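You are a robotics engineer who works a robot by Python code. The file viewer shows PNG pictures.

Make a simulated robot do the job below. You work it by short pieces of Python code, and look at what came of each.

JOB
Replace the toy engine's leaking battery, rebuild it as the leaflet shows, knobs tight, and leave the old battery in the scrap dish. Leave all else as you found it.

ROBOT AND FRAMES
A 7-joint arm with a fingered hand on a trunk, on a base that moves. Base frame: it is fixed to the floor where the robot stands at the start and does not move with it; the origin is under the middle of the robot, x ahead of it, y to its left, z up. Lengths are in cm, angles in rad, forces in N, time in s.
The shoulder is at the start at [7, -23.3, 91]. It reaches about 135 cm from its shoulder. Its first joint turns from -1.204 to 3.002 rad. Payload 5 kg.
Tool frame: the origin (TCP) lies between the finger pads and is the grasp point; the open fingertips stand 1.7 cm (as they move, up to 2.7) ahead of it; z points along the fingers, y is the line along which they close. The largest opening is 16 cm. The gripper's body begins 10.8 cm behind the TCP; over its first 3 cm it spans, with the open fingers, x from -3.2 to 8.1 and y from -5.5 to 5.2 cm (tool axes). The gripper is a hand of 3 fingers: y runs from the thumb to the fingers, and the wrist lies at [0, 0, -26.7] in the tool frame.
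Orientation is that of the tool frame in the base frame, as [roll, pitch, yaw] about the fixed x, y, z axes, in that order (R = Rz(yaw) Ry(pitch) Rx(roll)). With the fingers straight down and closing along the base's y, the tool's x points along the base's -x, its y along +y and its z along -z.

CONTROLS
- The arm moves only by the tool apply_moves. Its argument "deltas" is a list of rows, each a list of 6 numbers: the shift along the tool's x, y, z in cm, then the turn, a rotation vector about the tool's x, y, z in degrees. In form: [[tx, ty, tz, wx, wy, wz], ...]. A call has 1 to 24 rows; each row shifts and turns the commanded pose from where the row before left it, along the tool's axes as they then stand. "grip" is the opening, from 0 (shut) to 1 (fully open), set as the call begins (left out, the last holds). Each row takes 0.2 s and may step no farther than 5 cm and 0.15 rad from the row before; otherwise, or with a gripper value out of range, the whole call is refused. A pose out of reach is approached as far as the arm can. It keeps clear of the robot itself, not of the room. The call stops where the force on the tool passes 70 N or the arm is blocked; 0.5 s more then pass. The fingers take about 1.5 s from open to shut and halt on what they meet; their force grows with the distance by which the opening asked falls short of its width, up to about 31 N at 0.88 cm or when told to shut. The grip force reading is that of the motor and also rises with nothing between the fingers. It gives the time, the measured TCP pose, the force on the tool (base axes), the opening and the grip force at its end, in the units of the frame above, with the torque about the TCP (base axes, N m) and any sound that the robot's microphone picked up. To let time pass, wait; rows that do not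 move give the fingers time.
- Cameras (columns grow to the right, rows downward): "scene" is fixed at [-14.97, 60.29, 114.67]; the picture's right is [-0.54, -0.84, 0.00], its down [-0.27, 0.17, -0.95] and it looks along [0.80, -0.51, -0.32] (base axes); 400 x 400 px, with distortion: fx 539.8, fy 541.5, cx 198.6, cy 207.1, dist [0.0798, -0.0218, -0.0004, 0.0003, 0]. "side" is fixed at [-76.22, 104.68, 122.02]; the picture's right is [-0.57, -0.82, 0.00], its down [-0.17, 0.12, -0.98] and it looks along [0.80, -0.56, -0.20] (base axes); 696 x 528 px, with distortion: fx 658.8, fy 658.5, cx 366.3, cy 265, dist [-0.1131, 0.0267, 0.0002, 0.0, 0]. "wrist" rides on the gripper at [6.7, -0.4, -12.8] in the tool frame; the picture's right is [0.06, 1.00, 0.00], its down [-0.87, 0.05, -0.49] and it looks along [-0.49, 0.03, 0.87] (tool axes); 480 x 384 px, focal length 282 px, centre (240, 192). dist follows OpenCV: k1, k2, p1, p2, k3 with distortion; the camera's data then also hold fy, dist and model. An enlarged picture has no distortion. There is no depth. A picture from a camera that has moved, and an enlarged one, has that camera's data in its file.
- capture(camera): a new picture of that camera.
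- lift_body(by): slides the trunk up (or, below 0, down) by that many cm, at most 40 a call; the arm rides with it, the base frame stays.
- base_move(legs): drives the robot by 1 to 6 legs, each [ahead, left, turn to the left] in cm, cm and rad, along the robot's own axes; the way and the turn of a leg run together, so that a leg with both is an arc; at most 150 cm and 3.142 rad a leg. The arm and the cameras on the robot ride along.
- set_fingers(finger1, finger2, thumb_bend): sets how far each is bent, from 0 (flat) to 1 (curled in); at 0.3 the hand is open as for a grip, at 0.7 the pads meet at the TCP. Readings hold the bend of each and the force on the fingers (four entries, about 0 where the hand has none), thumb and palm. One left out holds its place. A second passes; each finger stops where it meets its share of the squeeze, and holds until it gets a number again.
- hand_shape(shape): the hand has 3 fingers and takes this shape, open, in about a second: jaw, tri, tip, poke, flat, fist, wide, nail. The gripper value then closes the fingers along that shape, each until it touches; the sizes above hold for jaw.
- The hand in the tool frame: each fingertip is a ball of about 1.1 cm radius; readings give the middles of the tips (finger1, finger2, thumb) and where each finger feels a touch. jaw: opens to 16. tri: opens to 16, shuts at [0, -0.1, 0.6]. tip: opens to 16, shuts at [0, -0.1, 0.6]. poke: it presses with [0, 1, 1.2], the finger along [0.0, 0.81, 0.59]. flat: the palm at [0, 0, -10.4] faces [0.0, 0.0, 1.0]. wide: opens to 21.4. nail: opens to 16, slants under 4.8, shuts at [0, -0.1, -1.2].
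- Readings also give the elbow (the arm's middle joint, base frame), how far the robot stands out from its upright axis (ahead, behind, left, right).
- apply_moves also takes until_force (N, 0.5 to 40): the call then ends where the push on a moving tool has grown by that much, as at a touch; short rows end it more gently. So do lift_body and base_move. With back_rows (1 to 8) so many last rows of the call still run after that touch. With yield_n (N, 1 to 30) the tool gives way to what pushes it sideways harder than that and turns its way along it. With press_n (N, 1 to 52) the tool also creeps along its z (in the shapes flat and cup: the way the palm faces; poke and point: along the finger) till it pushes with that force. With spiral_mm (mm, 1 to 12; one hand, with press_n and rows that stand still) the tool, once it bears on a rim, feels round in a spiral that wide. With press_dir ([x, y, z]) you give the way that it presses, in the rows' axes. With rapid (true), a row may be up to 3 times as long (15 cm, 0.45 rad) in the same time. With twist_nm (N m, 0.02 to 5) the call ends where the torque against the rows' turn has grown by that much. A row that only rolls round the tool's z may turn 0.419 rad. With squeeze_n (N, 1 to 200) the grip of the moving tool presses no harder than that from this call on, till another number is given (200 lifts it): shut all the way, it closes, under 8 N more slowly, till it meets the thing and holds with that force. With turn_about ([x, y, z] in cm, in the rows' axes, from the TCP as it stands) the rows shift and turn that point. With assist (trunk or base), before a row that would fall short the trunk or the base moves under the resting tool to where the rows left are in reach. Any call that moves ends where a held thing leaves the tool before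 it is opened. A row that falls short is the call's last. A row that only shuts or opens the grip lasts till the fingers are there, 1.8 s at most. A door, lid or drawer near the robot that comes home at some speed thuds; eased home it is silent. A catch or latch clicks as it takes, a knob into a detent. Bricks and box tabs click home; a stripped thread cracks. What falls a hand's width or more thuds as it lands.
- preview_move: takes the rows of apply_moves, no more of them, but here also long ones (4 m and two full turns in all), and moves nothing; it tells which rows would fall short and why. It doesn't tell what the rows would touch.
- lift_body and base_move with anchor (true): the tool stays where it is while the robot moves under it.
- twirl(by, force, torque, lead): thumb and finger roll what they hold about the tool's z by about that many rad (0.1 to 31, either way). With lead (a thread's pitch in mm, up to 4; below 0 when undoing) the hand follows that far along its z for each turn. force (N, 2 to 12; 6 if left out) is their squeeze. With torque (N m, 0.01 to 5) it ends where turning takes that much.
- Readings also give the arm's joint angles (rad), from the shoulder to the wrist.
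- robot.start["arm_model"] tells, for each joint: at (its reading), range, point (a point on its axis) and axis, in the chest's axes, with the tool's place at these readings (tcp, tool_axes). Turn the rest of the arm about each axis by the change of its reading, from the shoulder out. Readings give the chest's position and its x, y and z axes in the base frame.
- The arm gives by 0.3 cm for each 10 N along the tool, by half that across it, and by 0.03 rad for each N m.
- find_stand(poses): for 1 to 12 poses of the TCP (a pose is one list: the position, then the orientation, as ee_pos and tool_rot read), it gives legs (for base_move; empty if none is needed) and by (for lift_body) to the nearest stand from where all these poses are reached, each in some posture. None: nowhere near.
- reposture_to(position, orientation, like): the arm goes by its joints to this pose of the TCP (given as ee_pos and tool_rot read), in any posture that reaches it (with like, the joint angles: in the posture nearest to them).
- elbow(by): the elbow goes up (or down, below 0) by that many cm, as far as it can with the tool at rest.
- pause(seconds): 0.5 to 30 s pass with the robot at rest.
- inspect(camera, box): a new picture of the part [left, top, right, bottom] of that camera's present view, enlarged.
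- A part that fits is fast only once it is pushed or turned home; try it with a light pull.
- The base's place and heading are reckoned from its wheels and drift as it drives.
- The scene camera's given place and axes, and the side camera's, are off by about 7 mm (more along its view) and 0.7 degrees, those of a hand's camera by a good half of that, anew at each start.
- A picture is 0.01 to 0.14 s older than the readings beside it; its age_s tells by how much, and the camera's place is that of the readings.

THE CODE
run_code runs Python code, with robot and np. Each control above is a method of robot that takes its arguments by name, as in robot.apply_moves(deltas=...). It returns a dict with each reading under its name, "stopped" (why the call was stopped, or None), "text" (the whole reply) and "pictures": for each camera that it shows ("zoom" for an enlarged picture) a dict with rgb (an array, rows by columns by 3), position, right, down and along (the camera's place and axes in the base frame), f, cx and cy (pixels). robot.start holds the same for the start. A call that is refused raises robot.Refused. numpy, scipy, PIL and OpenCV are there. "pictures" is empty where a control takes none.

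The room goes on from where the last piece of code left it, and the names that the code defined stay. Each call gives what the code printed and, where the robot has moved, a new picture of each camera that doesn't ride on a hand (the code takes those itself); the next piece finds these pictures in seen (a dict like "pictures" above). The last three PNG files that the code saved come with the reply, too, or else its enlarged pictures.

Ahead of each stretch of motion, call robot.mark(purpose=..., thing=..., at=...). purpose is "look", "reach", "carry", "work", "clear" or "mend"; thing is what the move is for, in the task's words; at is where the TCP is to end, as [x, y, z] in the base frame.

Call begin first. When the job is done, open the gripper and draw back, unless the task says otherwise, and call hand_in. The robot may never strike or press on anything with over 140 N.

Request:
begin()

```text
The code runs in /workdir/runs/start0.
t: 0.0
ee_pos: [79.04, -37.32, 97.38]
tool_rot: [3.141, 0.0, 3.141]
ft_force: [-0.6, 0.1, 0.5]
wrist_torque: [0.01, 0.03, -0.01]
finger_gap: 16.0
grip_force: 0.1
shape: jaw
bend: [0.3, 0.3, 0.3]
finger forces: [0.1, 0.0, 0.1, 0.1, 0.1, 0.1]
fingertips: [[1.53, 9.01, 0.69], [-1.49, 9.08, 0.7], [0.01, -9.24, 0.52]]
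joint angles: [2.569, 0.527, -2.459, 1.461, -1.463, 0.827, 0.59]
elbow: [36.32, -49.59, 131.53]
trunk travel left (down, up): [-30.0, 64.0]
robot x, y, heading: [0.08, 0.13, -0.003]
stands out: [85.2, 28.0, 28.0, 60.2]
chest position: [0.37, -0.33, 90.95]
chest axes: [[1.0, 0.0, -0.0041], [0.0, 1.0, 0.004], [0.0041, -0.004, 1.0]]
at 0 s; pictures: scene, side
```

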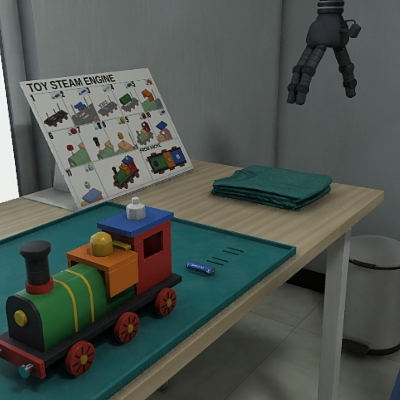

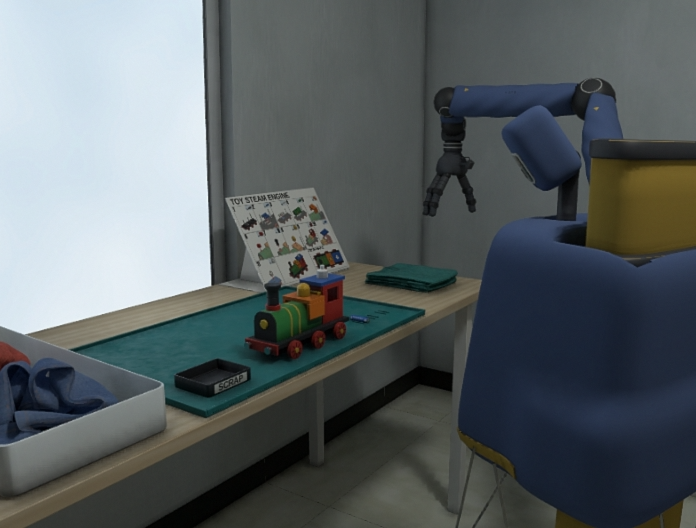

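```python
from PIL import Image
import cv2, json
print(robot.start.keys())
print({k:v for k,v in robot.start.items() if k not in('pictures',)})
def save(pic,name,scale=1):
    im=Image.fromarray(np.asarray(pic['rgb']).astype(np.uint8))
    if scale!=1: im=im.resize((int(im.width*scale),int(im.height*scale)),Image.LANCZOS)
    im.save(name)
r=robot.inspect(camera='scene',box=[15,60,200,215])
z=r['pictures']['zoom']; print({k:v for k,v in z.items() if k!='rgb'}, z['rgb'].shape)
save(z,'leaf.png')
r=robot.inspect(camera='scene',box=[0,190,200,390])
z=r['pictures']['zoom']; save(z,'eng.png')
r=robot.capture(camera='wrist'); save(r['pictures']['wrist'],'w.png')
```

```text
dict_keys(['stopped', 'text', 't', 'ee_pos', 'tool_rot', 'ft_force', 'wrist_torque', 'finger_gap', 'grip_force', 'shape', 'bend', 'finger forces', 'fingertips', 'joint angles', 'elbow', 'trunk travel left (down, up)', 'robot x, y, heading', 'stands out', 'chest position', 'chest axes', 'pictures', 'arm_model'])
{'stopped': None, 'text': 't: 0.0\nee_pos: [79.04, -37.32, 97.38]\ntool_rot: [3.141, 0.0, 3.141]\nft_force: [-0.6, 0.1, 0.5]\nwrist_torque: [0.01, 0.03, -0.01]\nfinger_gap: 16.0\ngrip_force: 0.1\nshape: jaw\nbend: [0.3, 0.3, 0.3]\nfinger forces: [0.1, 0.0, 0.1, 0.1, 0.1, 0.1]\nfingertips: [[1.53, 9.01, 0.69], [-1.49, 9.08, 0.7], [0.01, -9.24, 0.52]]\njoint angles: [2.569, 0.527, -2.459, 1.461, -1.463, 0.827, 0.59]\nelbow: [36.32, -49.59, 131.53]\ntrunk travel left (down, up): [-30.0, 64.0]\nrobot x, y, heading: [0.08, 0.13, -0.003]\nstands out: [85.2, 28.0, 28.0, 60.2]\nchest position: [0.37, -0.33, 90.95]\nchest axes: [[1.0, 0.0, -0.0041], [0.0, 1.0, 0.004], [0.0041, -0.004, 1.0]]', 't': 0.0, 'ee_pos': [79.04, -37.32, 97.38], 'tool_rot': [3.141, 0.0, 3.141], 'ft_force': [-0.6, 0.1, 0.5], 'wrist_torque':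 [0.01, 0.03, -0.01], 'finger_gap': 16.0, 'grip_force': 0.1, 'shape': 'jaw', 'bend': [0.3, 0.3, 0.3], 'finger forces': [0.1, 0.0, 0.1, 0.1, 0.1, 0.1], 'fingertips': [[1.53, 9.01, 0.69], [-1.49, 9.08, 0.7], [0.01, -9.24, 0.52]], 'joint angles': [2.569, 0.527, -2.459, 1.461, -1.463, 0.827, 0.59], 'elbow': [36.32, -49.59, 131.53], 'trunk travel left (down, up)': [-30.0, 64.0], 'robot x, y, heading': [0.08, 0.13, -0.003], 'stands out': [85.2, 28.0, 28.0, 60.2], 'chest position': [0.37, -0.33, 90.95], 'chest axes': [[1.0, 0.0, -0.0041], [0.0, 1.0, 0.004], [0.0041, -0.004, 1.0]], 'arm_model': {'at': [2.56965, 0.52761, -2.45899, 1.46102, -1.46224, 0.82729, 0.59044], 'range': [[-1.15192, 2.96706], [-0.40143, 2.56563], [-2.56563, 2.56563], [0.03491, 2.51327], [-1.46608, 1.46608], [-2.00713, 2.00713], [-3.00197, 3.00197]], 'point': [[6.63, -14.16, 0.14], [6.63, -22.96, 0.17], [14.46, -31.39, 12.48], [35.84, -49.02, 40.62], [74.18, -30.49, 40.41], [78.08, -36.3, 34.1], [78.12, -36.34, 28.6]], 'axis': [[0.0, -1.0, 0.004], [0.843, -0.0022, -0.5379], [0.4647, -0.5005, 0.7304], [-0.3217, 0.6731, 0.6659], [0.3715, -0.5572, 0.7426], [0.8309, 0.5564, 0.0018], [0.0069, -0.0071, -1.0]], 'slides': [False, False, False, False, False, False, False], 'tcp': [78.27, -36.49, 7.43], 'tool_axes': [[-1.0, 0.0004, -0.0069], [0.0004, 1.0, -0.0071], [0.0069, -0.0071, -1.0]]}}
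{'position': array([-14.97,  60.29, 114.67]), 'right': array([-0.5395, -0.842 ,  0.    ]), 'down': array([-0.2723,  0.1745, -0.9463]), 'along': array([ 0.7967, -0.5105, -0.3234]), 'f': 1176.8, 'cx': 396.8, 'cy': 350.1, 'age_s': 0.062} (400, 400, 3)
at 0 s; pictures: leaf.png, eng.png, w.png
```

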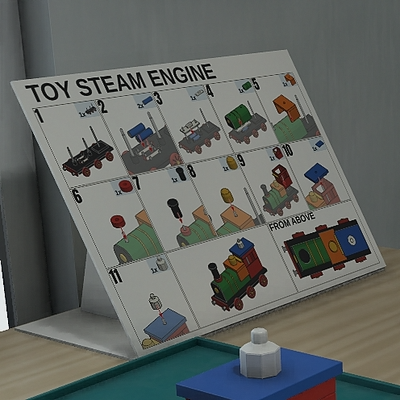

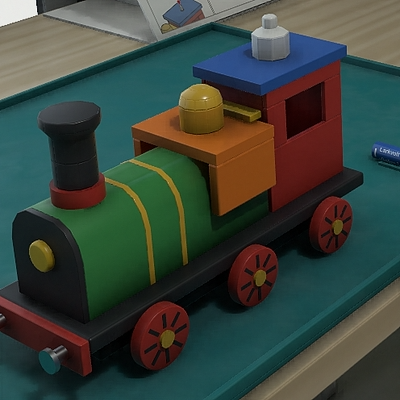

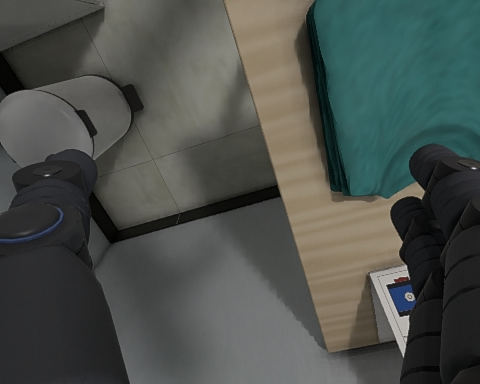

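```python
def zoom(cam,box):
    r=robot.inspect(camera=cam,box=box)
    return r['pictures']['zoom']
def mosaic(pics,name,cols=2,scale=1.0):
    ims=[Image.fromarray(np.asarray(p['rgb']).astype(np.uint8)) for p in pics]
    ims=[i.resize((int(i.width*scale),int(i.height*scale)),Image.LANCZOS) for i in ims]
    w=max(i.width for i in ims);h=max(i.height for i in ims)
    rows=(len(ims)+cols-1)//cols
    M=Image.new('RGB',(w*cols,h*rows))
    for k,i in enumerate(ims): M.paste(i,((k%cols)*w,(k//cols)*h))
    M.save(name)
a=zoom('scene',[28,85,88,145]);b=zoom('scene',[70,80,130,140]);c=zoom('scene',[110,72,170,132])
d=zoom('scene',[45,118,105,178]);e=zoom('scene',[85,112,145,172]);f=zoom('scene',[125,110,185,170])
g=zoom('scene',[60,155,120,215]);h=zoom('scene',[95,140,155,200]);i=zoom('scene',[135,130,195,190])
mosaic([a,b,c],'l1.png',3,1.5);mosaic([d,e,f],'l2.png',3,1.5);mosaic([g,h,i],'l3.png',3,1.5)
```

```text
at 0 s; pictures: l1.png, l2.png, l3.png
```

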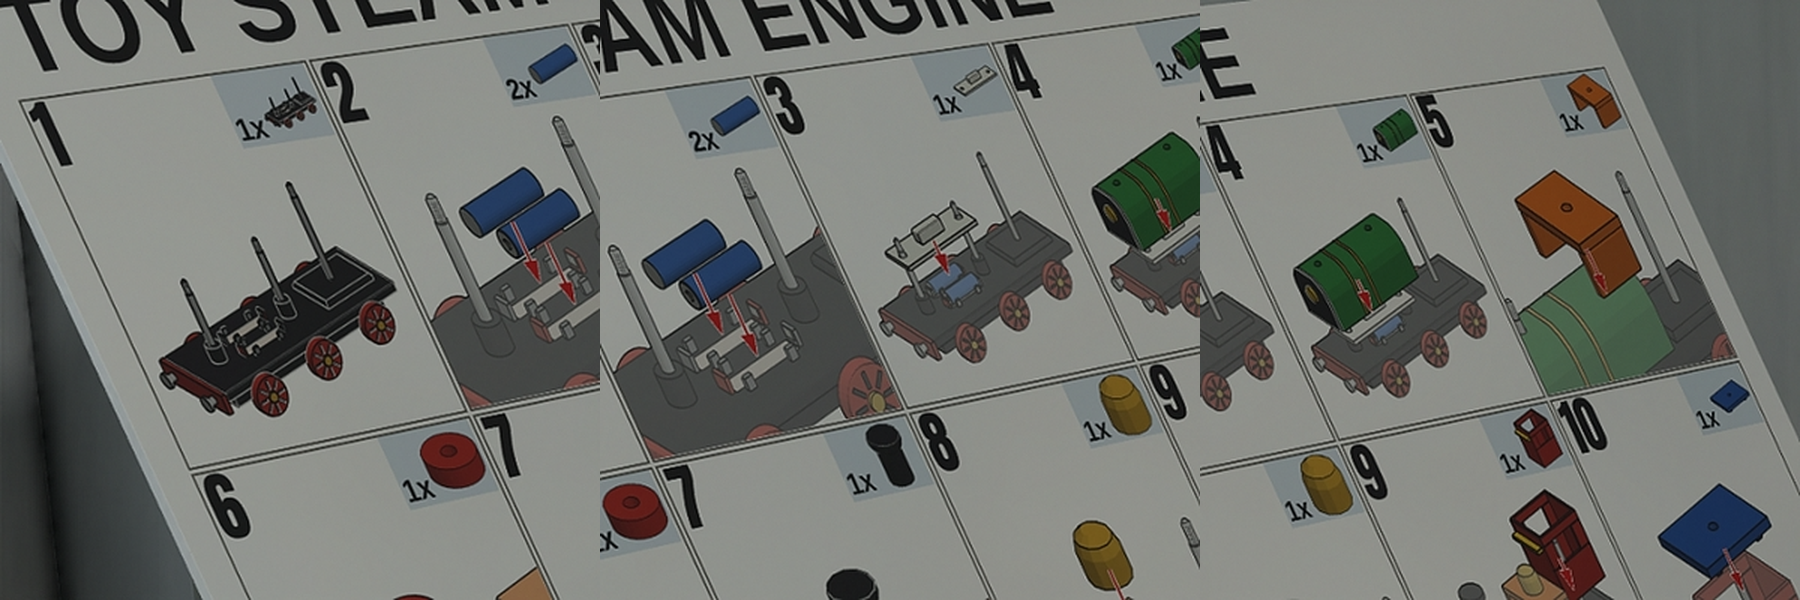

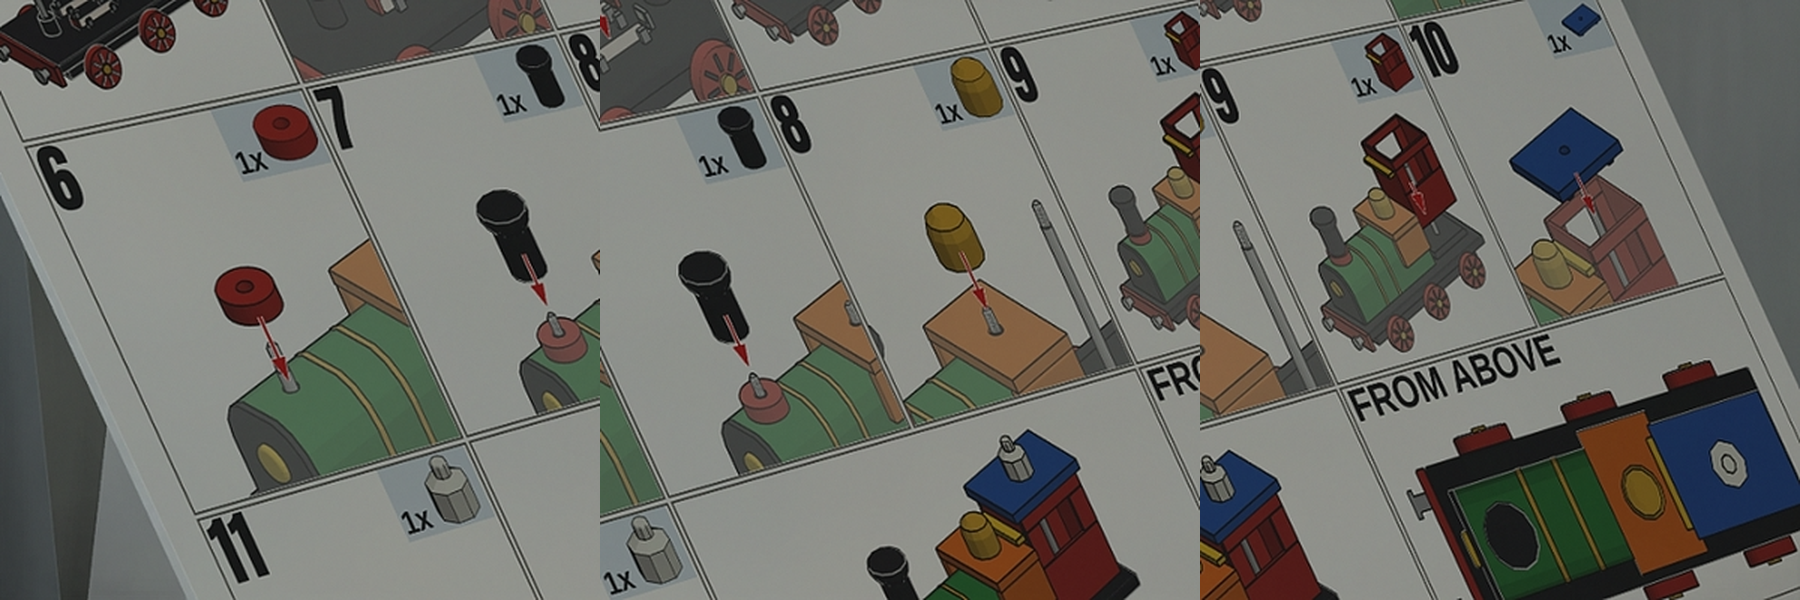

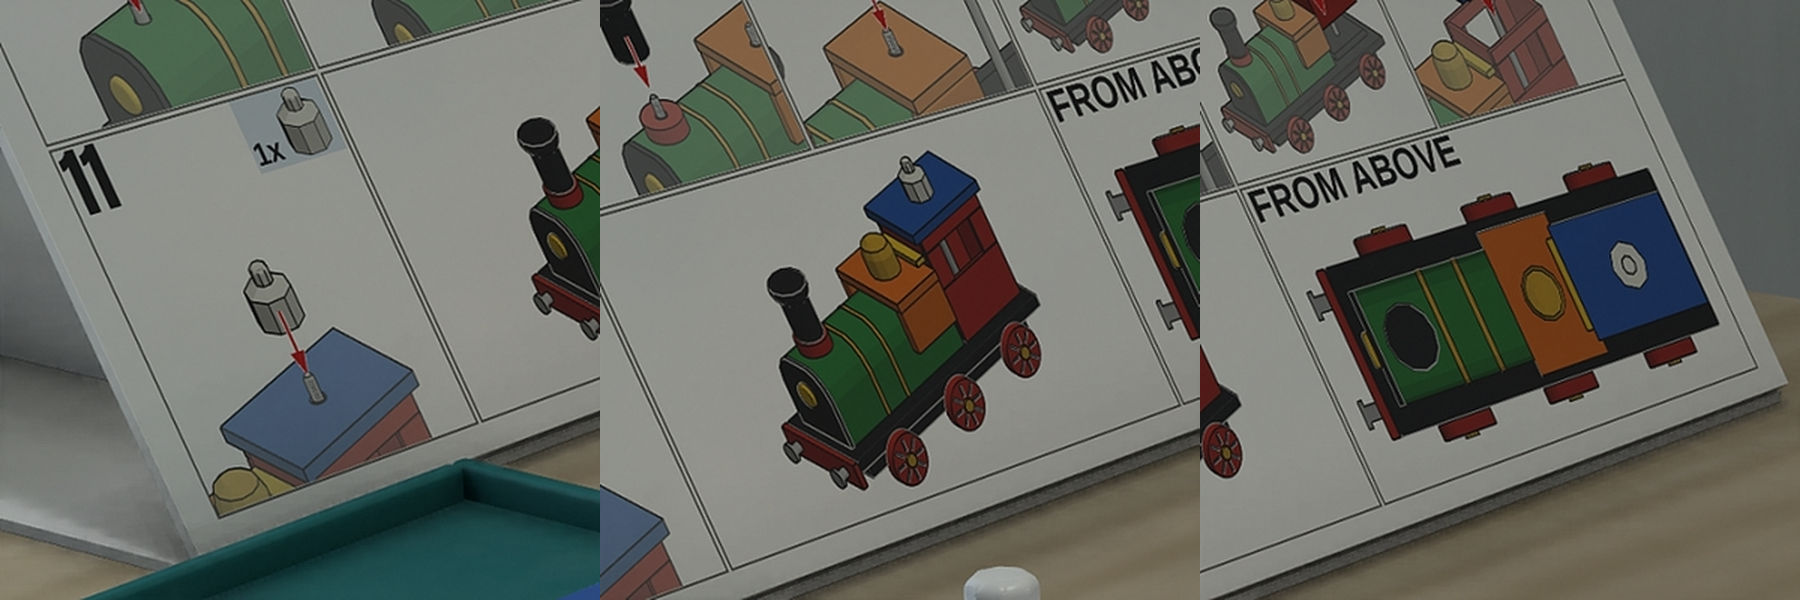

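```python
a=zoom('scene',[62,88,102,128]);b=zoom('scene',[88,86,128,126]);c=zoom('scene',[36,95,76,135])
mosaic([c,a,b],'l1.png',3,1.5)
a=zoom('scene',[175,225,255,305]);b=zoom('side',[160,335,270,415]);c=zoom('side',[235,255,395,385])
mosaic([a,b],'l2.png',2,1.3);mosaic([c],'l3.png',1,1.5)
print(c['rgb'].shape)
```

```text
(524, 696, 3)
at 0 s; pictures: l1.png, l2.png, l3.png
```

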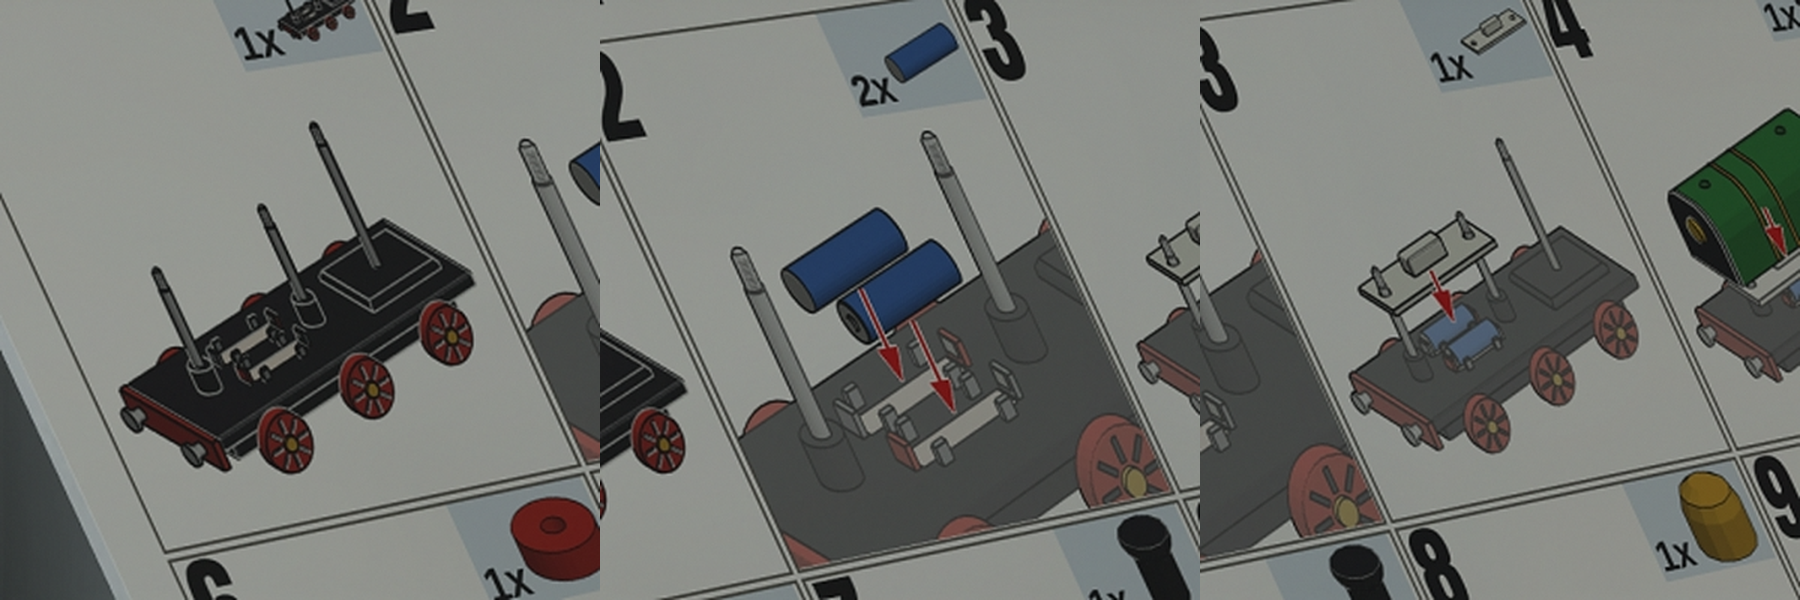

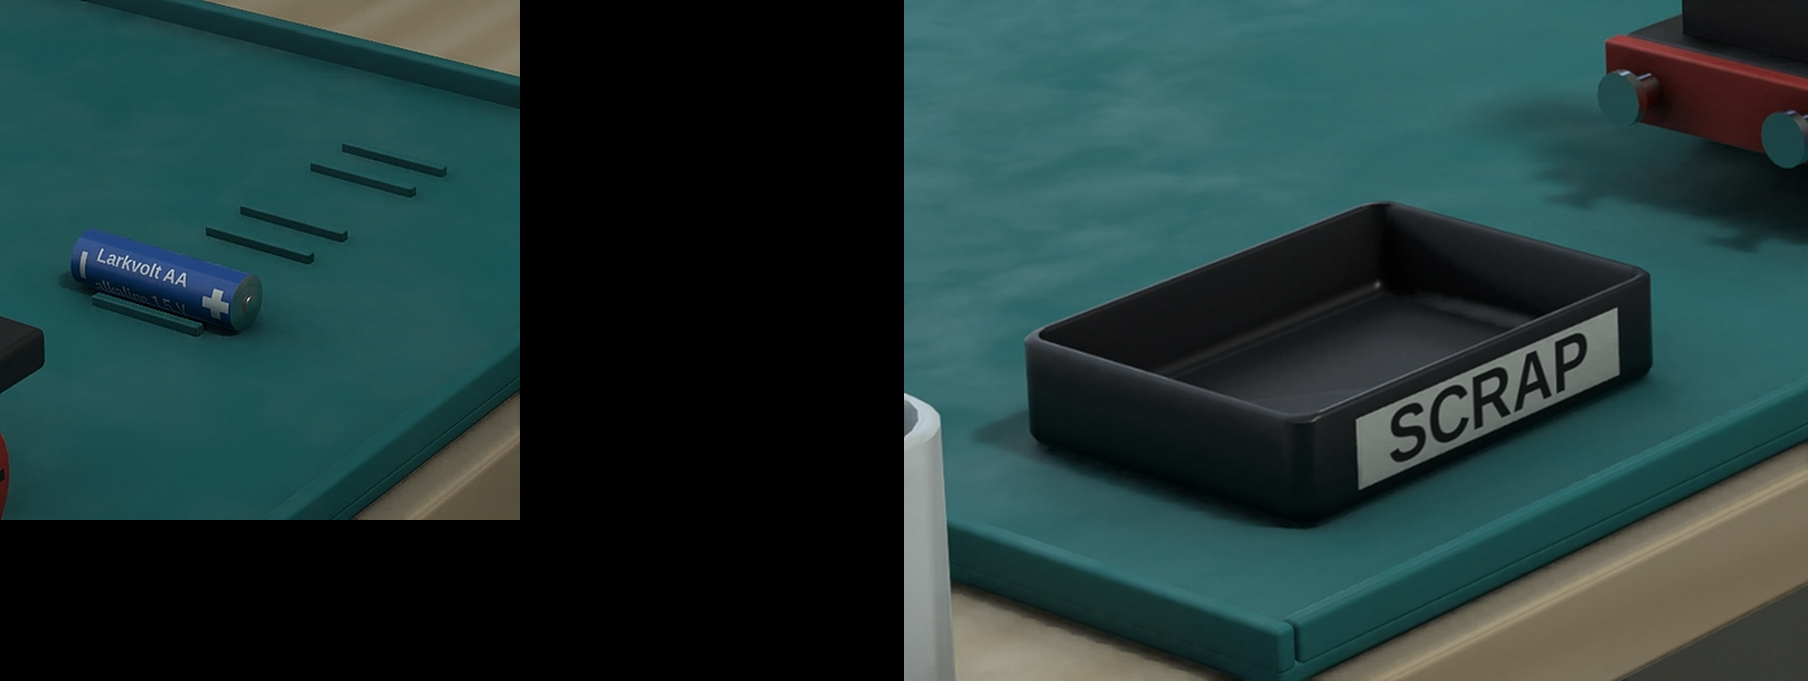

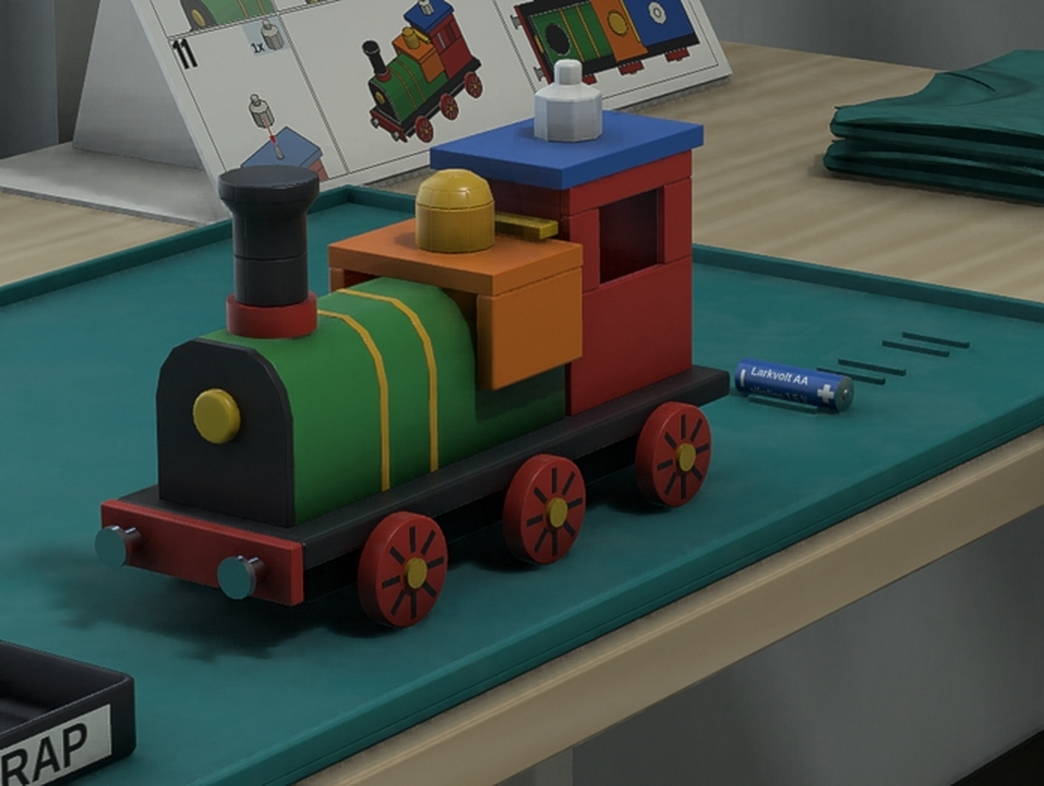

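```python
from scipy.spatial.transform import Rotation as Rot
def ray(p,u,v):
    f=p['f']; fy=p.get('fy',f)
    x=(u-p['cx'])/f; y=(v-p['cy'])/fy
    if p.get('dist') is not None and np.any(np.array(p['dist'])!=0):
        K=np.array([[f,0,p['cx']],[0,fy,p['cy']],[0,0,1.]])
        x,y=cv2.undistortPoints(np.array([[[u,v]]],float),K,np.array(p['dist'],float))[0,0]
    d=np.array(p['along'])+x*np.array(p['right'])+y*np.array(p['down'])
    return np.array(p['position'],float),d/np.linalg.norm(d)
def proj(p,X):
    X=np.atleast_2d(np.array(X,float))-np.array(p['position'])
    c=np.stack([X@np.array(p['right']),X@np.array(p['down']),X@np.array(p['along'])],1)
    f=p['f']; fy=p.get('fy',f)
    if p.get('dist') is not None and np.any(np.array(p['dist'])!=0):
        K=np.array([[f,0,p['cx']],[0,fy,p['cy']],[0,0,1.]])
        return cv2.projectPoints(c,np.zeros(3),np.zeros(3),K,np.array(p['dist'],float))[0][:,0]
    return np.stack([p['cx']+f*c[:,0]/c[:,2],p['cy']+fy*c[:,1]/c[:,2]],1)
def tri(rays):
    A=np.zeros((3,3));b=np.zeros(3)
    for o,d in rays:
        M=np.eye(3)-np.outer(d,d);A+=M;b+=M@o
    X=np.linalg.solve(A,b)
    return X,[float(np.linalg.norm(np.cross(X-o,d))) for o,d in rays]
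def onz(p,u,v,z):
    o,d=ray(p,u,v);return o+d*(z-o[2])/d[2]
np.set_printoptions(precision=2,suppress=True,linewidth=160)
sideE=c
sceneE=zoom('scene',[0,190,200,390]); sceneB=a
print({k:v for k,v in robot.start['pictures']['scene'].items() if k!='rgb'})
pts={'whistle top':((269,16),(568,63)),'chimtop':((69,114),(268,176)),'roof corner near':((260,86),(562,170)),'roof right':((347,46),(703,125)),'roof left':((192,66),(431,148)),
'hub1':((166,338),(416,572)),'hub2':((260,279),(557,512)),'hub3':((338,227),(686,457)),'buffer':((48,361),(235,578)),'lamp':((39,256),(214,416)),'tank near':((216,155),(491,277))}
for k,(s,t) in pts.items():
    X,e=tri([ray(sceneE,*s),ray(sideE,t[0]/1.5,t[1]/1.5)]);print(k,X,np.round(e,2))
X,e=tri([ray(sceneB,250/1.3,301/1.3),ray(sideE,845/1.5,393/1.5)]);print('bat+',X,e)
save(sceneE,'eng.png',2.5)
```

```text
{'position': array([-14.97,  60.29, 114.67]), 'right': array([-0.54, -0.84,  0.  ]), 'down': array([-0.27,  0.17, -0.95]), 'along': array([ 0.8 , -0.51, -0.32]), 'f': 539.8, 'cx': 198.6, 'cy': 207.1, 'fy': 541.5, 'dist': array([ 0.08, -0.02, -0.  ,  0.  ,  0.  ]), 'model': 'radial', 'age_s': 0.062}
whistle top [49.38 29.16 91.52] [0.34 0.34]
chimtop [42.12 45.34 90.67] [0.15 0.15]
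roof corner near [44.82 32.21 88.6 ] [0.29 0.29]
roof right [49.87 22.77 88.08] [0.29 0.29]
roof left [49.94 34.77 88.84] [0.29 0.29]
hub1 [38.83 41.86 76.7 ] [0.2 0.2]
hub2 [42.12 34.16 76.49] [0.17 0.17]
hub3 [46.07 26.03 76.06] [0.18 0.18]
buffer [38.59 48.81 77.94] [0.14 0.14]
lamp [41.63 47.94 82.73] [0.18 0.18]
tank near [42.83 36.37 85.59] [0.23 0.23]
bat+ [54.71 12.42 74.13] [0.14749469441753785, 0.147494694417552]
at 0 s; pictures: eng.png
```

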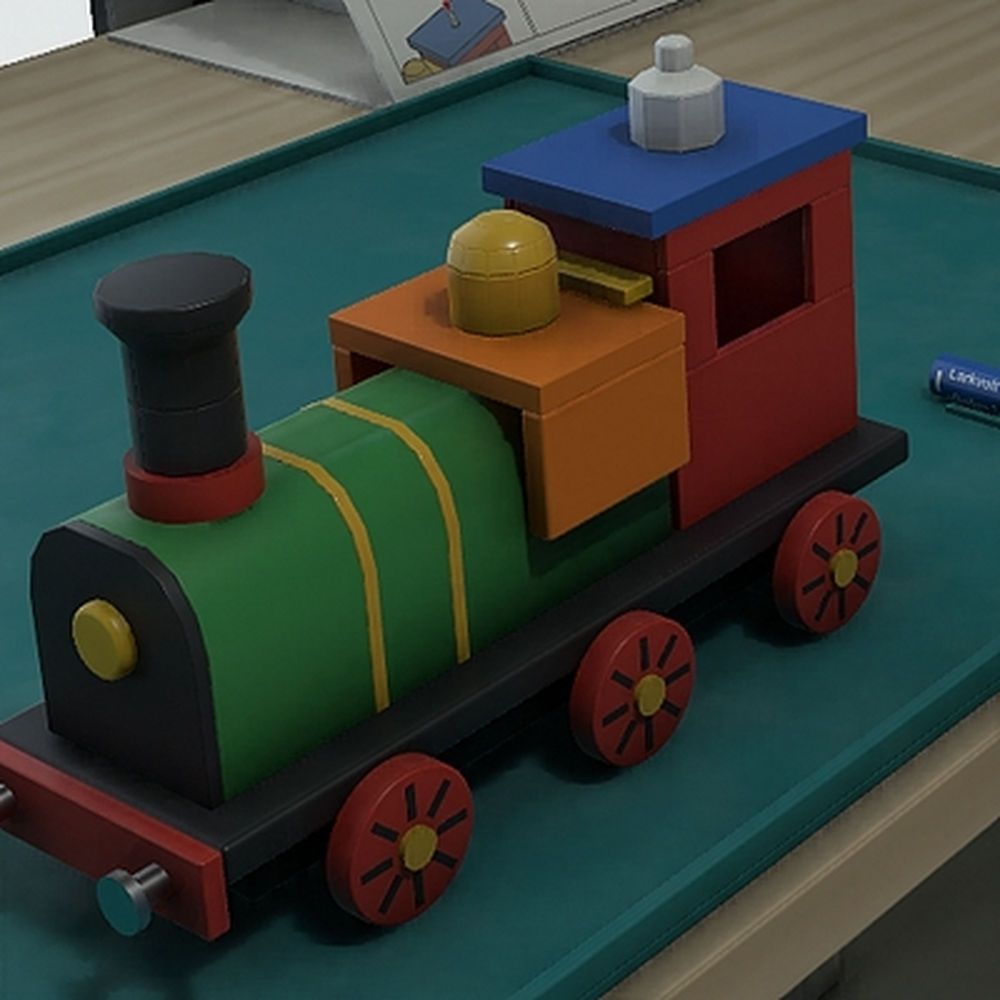

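```python
S=robot.start['pictures']['scene'];D=robot.start['pictures']['side']
W0=robot.capture(camera='wrist')['pictures']['wrist']
print({k:v for k,v in W0.items() if k!='rgb'})
for z in (73,74,75):
    print('z',z)
    print(' table edge wrist',onz(W0,225,0,z),onz(W0,328,352,z))
    print(' table corner scene',onz(S,384,191,z),' side',onz(D,481,283,z), 'edge scene',onz(S,110,400,z))
    print(' mat corners side',[onz(D,*q,z+1) for q in [(205,411),(425,310),(72,349),(290,285)]])
    print(' mat corners scene',[onz(S,*q,z+1) for q in [(296,249),(106,201)]])
    print(' dish',[onz(D,*q,z+3) for q in [(174,376),(208,385),(250,367),(218,359)]])
    print(' bat',onz(sceneB,80/1.3,255/1.3,z+1),onz(sceneB,248/1.3,303/1.3,z+1))
    print(' leaflet',onz(S,80,210,z),onz(S,194,167,z))
```

```text
{'position': array([ 72.44, -37.68, 110.19]), 'right': array([-0.06,  1.  ,  0.  ]), 'down': array([0.87, 0.05, 0.49]), 'along': array([ 0.49,  0.03, -0.87]), 'f': 281.8, 'cx': 240.0, 'cy': 192.0, 'age_s': 0.033}
z 73
 table edge wrist [ 69.38 -39.47  73.  ] [133.04 -14.31  73.  ]
 table corner scene [ 72.6 -52.8  73. ]  side [ 71.07 -43.67  73.  ] edge scene [35.04 40.48 73.  ]
 mat corners side [array([26.24, 67.09, 74.  ]), array([54.22, -5.99, 74.  ]), array([74.13, 79.94, 74.  ]), array([100.29,   9.93,  74.  ])]
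 mat corners scene [array([54.66, -6.24, 74.  ]), array([101.03,  12.4 ,  74.  ])]
 dish [array([40.35, 67.63, 76.  ]), array([32.49, 63.9 , 76.  ]), array([36.7 , 53.45, 76.  ]), array([44.55, 56.9 , 76.  ])]
 bat [59.95 14.66 74.  ] [54.97 12.48 74.  ]
 leaflet [100.9   19.03  73.  ] [120.13 -24.62  73.  ]
z 74
 table edge wrist [ 69.46 -39.42  74.  ] [131.41 -14.94  74.  ]
 table corner scene [ 70.5  -50.09  74.  ]  side [ 68.06 -40.65  74.  ] edge scene [33.84 40.95 74.  ]
 mat corners side [array([24.1 , 67.88, 75.  ]), array([51.5 , -3.68, 75.  ]), array([71.  , 80.45, 75.  ]), array([96.62, 11.91, 75.  ])]
 mat corners scene [array([52.94, -4.61, 75.  ]), array([98.18, 13.57, 75.  ])]
 dish [array([37.82, 68.43, 77.  ]), array([30.13, 64.79, 77.  ]), array([34.24, 54.57, 77.  ]), array([41.93, 57.94, 77.  ])]
 bat [58.11 15.78 75.  ] [53.25 13.66 75.  ]
 leaflet [98.12 20.02 74.  ] [116.89 -22.58  74.  ]
z 75
 table edge wrist [ 69.54 -39.37  75.  ] [129.78 -15.57  75.  ]
 table corner scene [ 68.4  -47.37  75.  ]  side [ 65.06 -37.62  75.  ] edge scene [32.64 41.43 75.  ]
 mat corners side [array([21.97, 68.66, 76.  ]), array([48.79, -1.38, 76.  ]), array([67.87, 80.97, 76.  ]), array([92.94, 13.88, 76.  ])]
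 mat corners scene [array([51.23, -2.97, 76.  ]), array([95.33, 14.75, 76.  ])]
 dish [array([35.29, 69.24, 78.  ]), array([27.77, 65.67, 78.  ]), array([31.79, 55.68, 78.  ]), array([39.31, 58.98, 78.  ])]
 bat [56.26 16.91 76.  ] [51.53 14.83 76.  ]
 leaflet [95.34 21.01 75.  ] [113.65 -20.54  75.  ]
at 0 s; pictures: none, as the robot has not moved
```

```python
AM=robot.start['arm_model']
def Rof(rpy): return Rot.from_euler('xyz',rpy).as_matrix()
def Rdown(yaw_deg):  # yaw of the tool's x axis in the base frame, fingers straight down
    return Rof([np.pi,0,np.radians(yaw_deg)])
def fk(q):
    T=np.eye(4)
    for i in range(7):
        ax=np.array(AM['axis'][i]);ax=ax/np.linalg.norm(ax);p=np.array(AM['point'][i])
        R=Rot.from_rotvec(ax*(q[i]-AM['at'][i])).as_matrix()
        Ti=np.eye(4);Ti[:3,:3]=R;Ti[:3,3]=p-R@p
        T=T@Ti
    T0=np.eye(4);T0[:3,:3]=np.array(AM['tool_axes']).T;T0[:3,3]=AM['tcp']
    return T@T0
def rows_between(p0,R0,p1,R1,step=4.5,rstep=0.14,n=None):
    rv=Rot.from_matrix(R0.T@R1).as_rotvec()
    if n is None: n=max(1,int(np.ceil(max(np.linalg.norm(p1-p0)/step,np.linalg.norm(rv)/rstep)-1e-9)))
    rows=[];R=R0
    for i in range(n):
        rows.append(list(R.T@(p1-p0)/n)+list(np.degrees(rv/n)))
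        R=R@Rot.from_rotvec(rv/n).as_matrix()
    return rows
p0=np.array(robot.start['ee_pos']);R0=Rof(robot.start['tool_rot'])
for yaw in (111.6,291.6,201.6):
    rows=rows_between(p0,R0,np.array([49,29,103.]),Rdown(yaw),n=10)
    Ry=Rdown(yaw)
    rows+=rows_between(np.array([49,29,103.]),Ry,np.array([44,40,80.]),Ry,n=3)
    rows+=rows_between(np.array([44,40,80.]),Ry,np.array([70,50,76.]),Ry,n=3)
    r=robot.preview_move(deltas=rows);print(yaw,r['text'])
for yaw in (111.6,291.6):
    ps=[[*p,np.pi,0,np.radians(yaw)] for p in [(49,29,105),(42,45,105),(44,40,80),(70,50,76),(80,20,76),(55,14,76),(35,62,80)]]
    print(robot.find_stand(poses=ps)['text'])
```

```text
111.6 would fall short: row 12, 13, 14, 15, 16 (row 12: joint 5, 7 at its end (1 is at the shoulder); short by 8.8 cm and 0.0 rad; no clear posture reaches the last pose from here; it does with the base 7.1 cm ahead and 7.1 to the left; it does with the tool turned by [0.244, 0.105, 0.0] rad about the base axes; with assist the robot looks for a place from which the rows are in reach)
fingertips at the last pose, as now bent (base frame): [[77.8, 54.9, 75.4], [78.9, 52.1, 75.4], [61.4, 46.8, 75.6]]
291.6 would fall short: row 15, 16 (row 15: joint 2, 5 at its end (1 is at the shoulder); short by 3.5 cm and 0.0 rad; no clear posture reaches the last pose from here; it does with the base 7.1 cm ahead and 7.1 to the left; it does with the tool turned by [0.244, 0.105, 0.0] rad about the base axes; with assist the robot looks for a place from which the rows are in reach)
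fingertips at the last pose, as now bent (base frame): [[62.1, 45.4, 75.4], [61.0, 48.2, 75.4], [78.5, 53.5, 75.6]]
201.6 would fall short: row 15, 16 (row 15: joint 2, 5 at its end (1 is at the shoulder); short by 3.5 cm and 0.0 rad; no clear posture reaches the last pose from here; it does with the base 7.1 cm ahead and 7.1 to the left; it does with the tool turned by [0.244, 0.105, 0.0] rad about the base axes; with assist the robot looks for a place from which the rows are in reach)
fingertips at the last pose, as now bent (base frame): [[65.2, 58.0, 75.4], [68.0, 59.1, 75.4], [73.3, 41.6, 75.6]]
legs: [[7.5, 30.0, 0.0]]
by: 0.0
legs: [[0.0, 7.5, 0.0], [0.0, 0.0, 0.262]]
by: 0.0
at 0 s; pictures: scene, side
```

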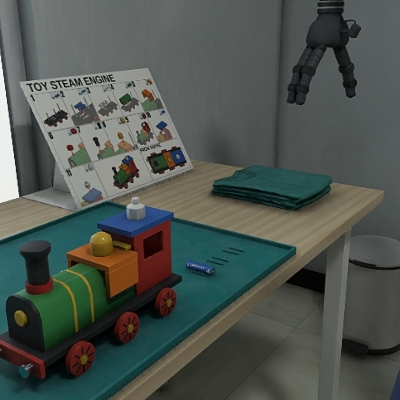

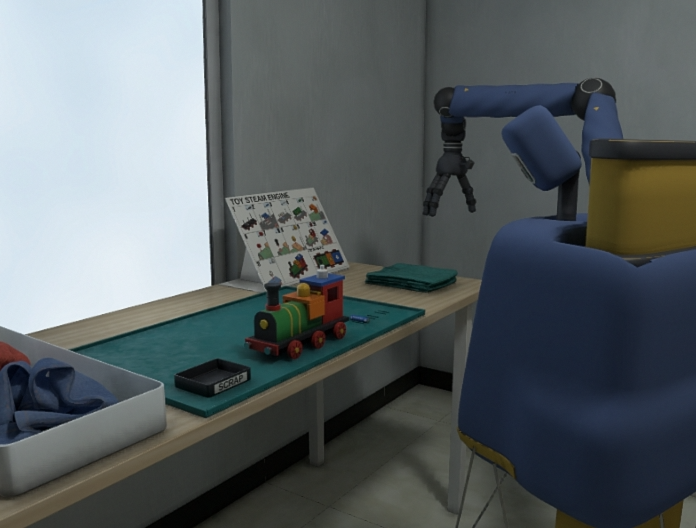

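```python
from scipy.optimize import least_squares
lo=np.array(AM['range'])[:,0];hi=np.array(AM['range'])[:,1]
AX=[np.array(a)/np.linalg.norm(a) for a in AM['axis']];PT=[np.array(p) for p in AM['point']]
def rod(ax,t):
    K=np.array([[0,-ax[2],ax[1]],[ax[2],0,-ax[0]],[-ax[1],ax[0],0]]);return np.eye(3)+np.sin(t)*K+(1-np.cos(t))*K@K
def fkJ(q):
    R=np.eye(3);t=np.zeros(3);A=[];P=[]
    for i in range(7):
        A.append(R@AX[i]);P.append(R@PT[i]+t)
        Ri=rod(AX[i],q[i]-AM['at'][i]);t=R@(PT[i]-Ri@PT[i])+t;R=R@Ri
    p=R@np.array(AM['tcp'])+t;Rt=R@np.array(AM['tool_axes']).T
    J=np.array([np.r_[np.cross(A[i],p-P[i]),A[i]*30] for i in range(7)]).T
    return p,Rt,J,P
def ik(p,R,q,it=150):
    q=q.copy()
    for k in range(it):
        pp,RR,J,P=fkJ(q)
        e=np.r_[p-pp,30*Rot.from_matrix(R@RR.T).as_rotvec()]
        if np.linalg.norm(e)>8:e*=8/np.linalg.norm(e)
        Jp=J.T@np.linalg.inv(J@J.T+1*np.eye(6))
        g=np.exp(-(q-lo)/0.25)-np.exp(-(hi-q)/0.25)
        dq=Jp@e+(np.eye(7)-np.linalg.pinv(J)@J)@g*(0.25 if k<it-10 else 0)
        q=np.clip(q+dq,lo,hi)
    pp,RR,J,P=fkJ(q)
    return q,np.linalg.norm(p-pp),P
ua=np.array([np.cos(np.radians(21.6)),np.sin(np.radians(21.6)),0]);ub=np.array([-ua[1],ua[0],0])
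def AB(a,b,z):return ua*a+ub*b+np.array([0,0,z])
tg=[AB(58,8,106),AB(58,26,104),AB(58,20,78),AB(76,35,75),AB(76,-10,75),AB(58,-8,74),AB(58,45,78),AB(76,10,100)]
import time;t0=time.time()
for (dx,dy,th) in [(0,0,0),(0,0,0.4),(0,0,0.8),(0,15,0.4),(0,15,0.8),(0,0,1.1)]:
  for lift in (0,20,35):
    Rb=rod(np.array([0,0,1.]),th);c=np.array([dx,dy,91+lift]);out=[]
    for p in tg:
        q,e,P=ik(Rb.T@(p-c),Rb.T@Rdown(291.6),np.array(AM['at']),60)
        m=np.minimum(q-lo,hi-q);out.append(f"{m.min():.2f}j{m.argmin()+1}"+('!' if e>0.3 else ''))
    print(dx,dy,th,lift,out)
print(time.time()-t0)
```

```text
0 0 0 0 ['0.24j1', '0.03j2', '0.10j2', '0.00j2!', '0.37j2', '0.48j5', '0.00j2!', '0.02j2']
0 0 0 20 ['0.31j2', '0.02j2', '0.03j2', '0.00j2!', '0.38j2', '0.46j5', '0.00j2!', '0.09j2']
0 0 0 35 ['0.26j2', '0.00j2!', '0.01j2', '0.00j2!', '0.37j2', '0.41j5', '0.00j2!', '0.09j2']
0 0 0.4 0 ['0.23j1', '0.29j1', '0.45j2', '0.10j2', '0.32j5', '0.29j4', '0.01j2', '0.30j3']
0 0 0.4 20 ['0.42j5', '0.35j2', '0.40j2', '0.11j2', '0.36j5', '0.30j4', '0.00j2!', '0.39j5']
0 0 0.4 35 ['0.43j4', '0.33j2', '0.38j2', '0.10j2', '0.39j5', '0.39j5', '0.00j2!', '0.41j5']
0 0 0.8 0 ['0.11j1', '0.26j1', '0.38j5', '0.35j5', '0.10j5', '0.09j4', '0.41j2', '0.14j5']
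0 0 0.8 20 ['0.26j5', '0.39j5', '0.38j4', '0.38j5', '0.21j5', '0.09j4', '0.41j2', '0.25j5']
0 0 0.8 35 ['0.22j4', '0.42j5', '0.40j5', '0.39j5', '0.31j5', '0.22j4', '0.40j5', '0.29j5']
0 15 0.4 0 ['0.15j1', '0.26j1', '0.33j4', '0.38j2', '0.24j5', '0.12j4', '0.27j2', '0.27j5']
0 15 0.4 20 ['0.27j4', '0.44j4', '0.30j4', '0.38j2', '0.30j5', '0.13j4', '0.21j2', '0.35j5']
0 15 0.4 35 ['0.18j4', '0.37j4', '0.39j4', '0.37j2', '0.35j5', '0.25j4', '0.19j2', '0.38j5']
0 15 0.8 0 ['0.00j1!', '0.16j1', '0.12j4', '0.34j5', '0.00j3!', '0.00j4!', '0.44j5', '0.03j5']
0 15 0.8 20 ['0.08j4', '0.24j4', '0.09j4', '0.37j5', '0.05j5', '0.00j4!', '0.45j5', '0.14j5']
0 15 0.8 35 ['0.00j4!', '0.16j4', '0.19j4', '0.39j5', '0.24j5', '0.10j4', '0.42j5', '0.20j5']
0 0 1.1 0 ['0.00j1!', '0.13j5', '0.23j5', '0.25j5', '0.00j5!', '0.00j4!', '0.36j5', '0.00j3!']
0 0 1.1 20 ['0.04j5', '0.25j5', '0.22j4', '0.32j5', '0.00j5!', '0.00j4!', '0.39j5', '0.04j5']
0 0 1.1 35 ['0.06j4', '0.30j5', '0.31j4', '0.37j5', '0.22j5', '0.11j4', '0.40j5', '0.12j5']
8.520731687545776
at 0 s; pictures: none, as the robot has not moved
```

```python
for (dx,dy,th) in [(0,0,0.6),(0,0,0.7),(-5,0,0.7),(-8,5,0.6)]:
  for lift in (20,28,36):
    Rb=rod(np.array([0,0,1.]),th);c=np.array([dx,dy,91+lift]);out=[]
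    for p in tg:
        q,e,P=ik(Rb.T@(p-c),Rb.T@Rdown(291.6),np.array(AM['at']),60)
        m=np.minimum(q-lo,hi-q);out.append(f"{m.min():.2f}j{m.argmin()+1}/{q[6]:.1f}"+('!' if e>0.3 else ''))
    print(dx,dy,th,lift,out)
```

```text
0 0 0.6 20 ['0.36j5/0.3', '0.44j5/0.4', '0.45j5/0.4', '0.36j2/0.1', '0.30j5/-0.2', '0.19j4/0.1', '0.20j2/0.4', '0.33j5/-0.0']
0 0 0.6 28 ['0.35j4/0.3', '0.46j5/0.4', '0.43j5/0.4', '0.36j2/0.0', '0.33j5/-0.2', '0.24j4/0.1', '0.19j2/0.4', '0.35j5/-0.0']
0 0 0.6 36 ['0.32j4/0.4', '0.46j5/0.4', '0.42j5/0.3', '0.35j2/-0.0', '0.36j5/-0.3', '0.32j4/0.0', '0.18j2/0.3', '0.37j5/0.0']
0 0 0.7 20 ['0.31j5/0.3', '0.42j5/0.4', '0.43j5/0.5', '0.38j5/0.1', '0.26j5/-0.2', '0.14j4/0.2', '0.30j2/0.4', '0.29j5/-0.0']
0 0 0.7 28 ['0.30j4/0.4', '0.44j5/0.5', '0.42j5/0.4', '0.38j5/0.1', '0.30j5/-0.2', '0.20j4/0.1', '0.30j2/0.4', '0.32j5/0.0']
0 0 0.7 36 ['0.27j4/0.4', '0.44j5/0.5', '0.41j5/0.4', '0.38j5/0.0', '0.34j5/-0.3', '0.28j4/0.0', '0.29j2/0.4', '0.34j5/0.0']
-5 0 0.7 20 ['0.29j5/0.2', '0.39j5/0.3', '0.41j5/0.4', '0.37j5/0.0', '0.25j5/-0.3', '0.23j4/0.0', '0.34j2/0.4', '0.27j5/-0.1']
-5 0 0.7 28 ['0.32j5/0.2', '0.41j5/0.4', '0.41j5/0.3', '0.37j5/-0.0', '0.29j5/-0.3', '0.29j4/-0.0', '0.34j2/0.3', '0.29j5/-0.1']
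-5 0 0.7 36 ['0.34j4/0.3', '0.42j5/0.4', '0.40j5/0.3', '0.37j5/-0.1', '0.34j5/-0.4', '0.33j5/-0.1', '0.34j2/0.3', '0.32j5/-0.1']
-8 5 0.6 20 ['0.29j5/0.1', '0.40j5/0.2', '0.41j5/0.3', '0.37j5/-0.1', '0.27j5/-0.4', '0.26j5/-0.1', '0.33j2/0.3', '0.28j5/-0.2']
-8 5 0.6 28 ['0.32j5/0.1', '0.42j5/0.3', '0.41j5/0.2', '0.37j5/-0.1', '0.31j5/-0.4', '0.29j5/-0.1', '0.33j2/0.3', '0.30j5/-0.2']
-8 5 0.6 36 ['0.34j5/0.2', '0.43j5/0.3', '0.41j5/0.2', '0.38j5/-0.1', '0.35j5/-0.5', '0.33j5/-0.2', '0.32j2/0.2', '0.33j5/-0.2']
at 0 s; pictures: none, as the robot has not moved
```

```python
ST={}
LOG=[]
def upd(r,show=True):
    ST['r']=r;ST['p']=np.array(r['ee_pos'],float);ST['R']=Rof(r['tool_rot'])
    LOG.append(r['text'])
    if show: brief(r)
    return r
def brief(r):
    R=Rof(r['tool_rot'])
    ex=[l for l in r['text'].split('\n') if not l.split(':')[0] in ('t','ee_pos','tool_rot','ft_force','wrist_torque','finger_gap','grip_force','shape','bend','finger forces','fingertips','joint angles','elbow','trunk travel left (down, up)','robot x, y, heading','stands out','chest position','chest axes')]
    print('t',r['t'],'p',r['ee_pos'],'rot',r['tool_rot'],'F',r['ft_force'],'T',r['wrist_torque'],'gap',r['finger_gap'],'gf',r['grip_force'],'ff',r['finger forces'],'stop',r['stopped'],ex)
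robot.mark(purpose='reach',thing='toy engine (stand facing it)',at=[85,18,127])
r=upd(robot.lift_body(by=30))
r=upd(robot.base_move(legs=[[0,0,0.65]]))
print(r['text'])
W1=robot.capture(camera='wrist')['pictures']['wrist'];save(W1,'w.png',2)
```

```text
t 4.2 p [79.18, -37.32, 127.28] rot [3.139, -0.002, 3.141] F [-0.6, 0.3, 0.5] T [-0.01, -0.04, 0.0] gap 16.0 gf 0.1 ff [0.0, 0.1, 0.1, 0.0, 0.0, 0.0] stop None []
t 6.4 p [85.58, 17.73, 127.34] rot [3.14, -0.003, -2.497] F [0.3, 0.4, 0.4] T [0.03, 0.01, 0.01] gap 16.01 gf 0.0 ff [0.0, 0.0, 0.1, 0.0, 0.0, 0.0] stop None []
t: 6.4
ee_pos: [85.58, 17.73, 127.34]
tool_rot: [3.14, -0.003, -2.497]
ft_force: [0.3, 0.4, 0.4]
wrist_torque: [0.03, 0.01, 0.01]
finger_gap: 16.01
grip_force: 0.0
shape: jaw
bend: [0.3, 0.3, 0.3]
finger forces: [0.0, 0.0, 0.1, 0.0, 0.0, 0.0]
fingertips: [[1.47, 8.97, 0.6], [-1.54, 9.06, 0.57], [0.01, -9.24, 0.52]]
joint angles: [2.571, 0.529, -2.457, 1.464, -1.464, 0.827, 0.592]
elbow: [58.42, -17.94, 161.08]
trunk travel left (down, up): [-60.0, 34.0]
robot x, y, heading: [-0.09, 0.33, 0.647]
stands out: [85.2, 28.0, 28.0, 60.4]
chest position: [0.71, -0.16, 120.97]
chest axes: [[0.7987, 0.6017, -0.0038], [-0.6017, 0.7987, 0.0044], [0.0057, -0.0012, 1.0]]
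at 6 s; pictures: scene, side, w.png
```

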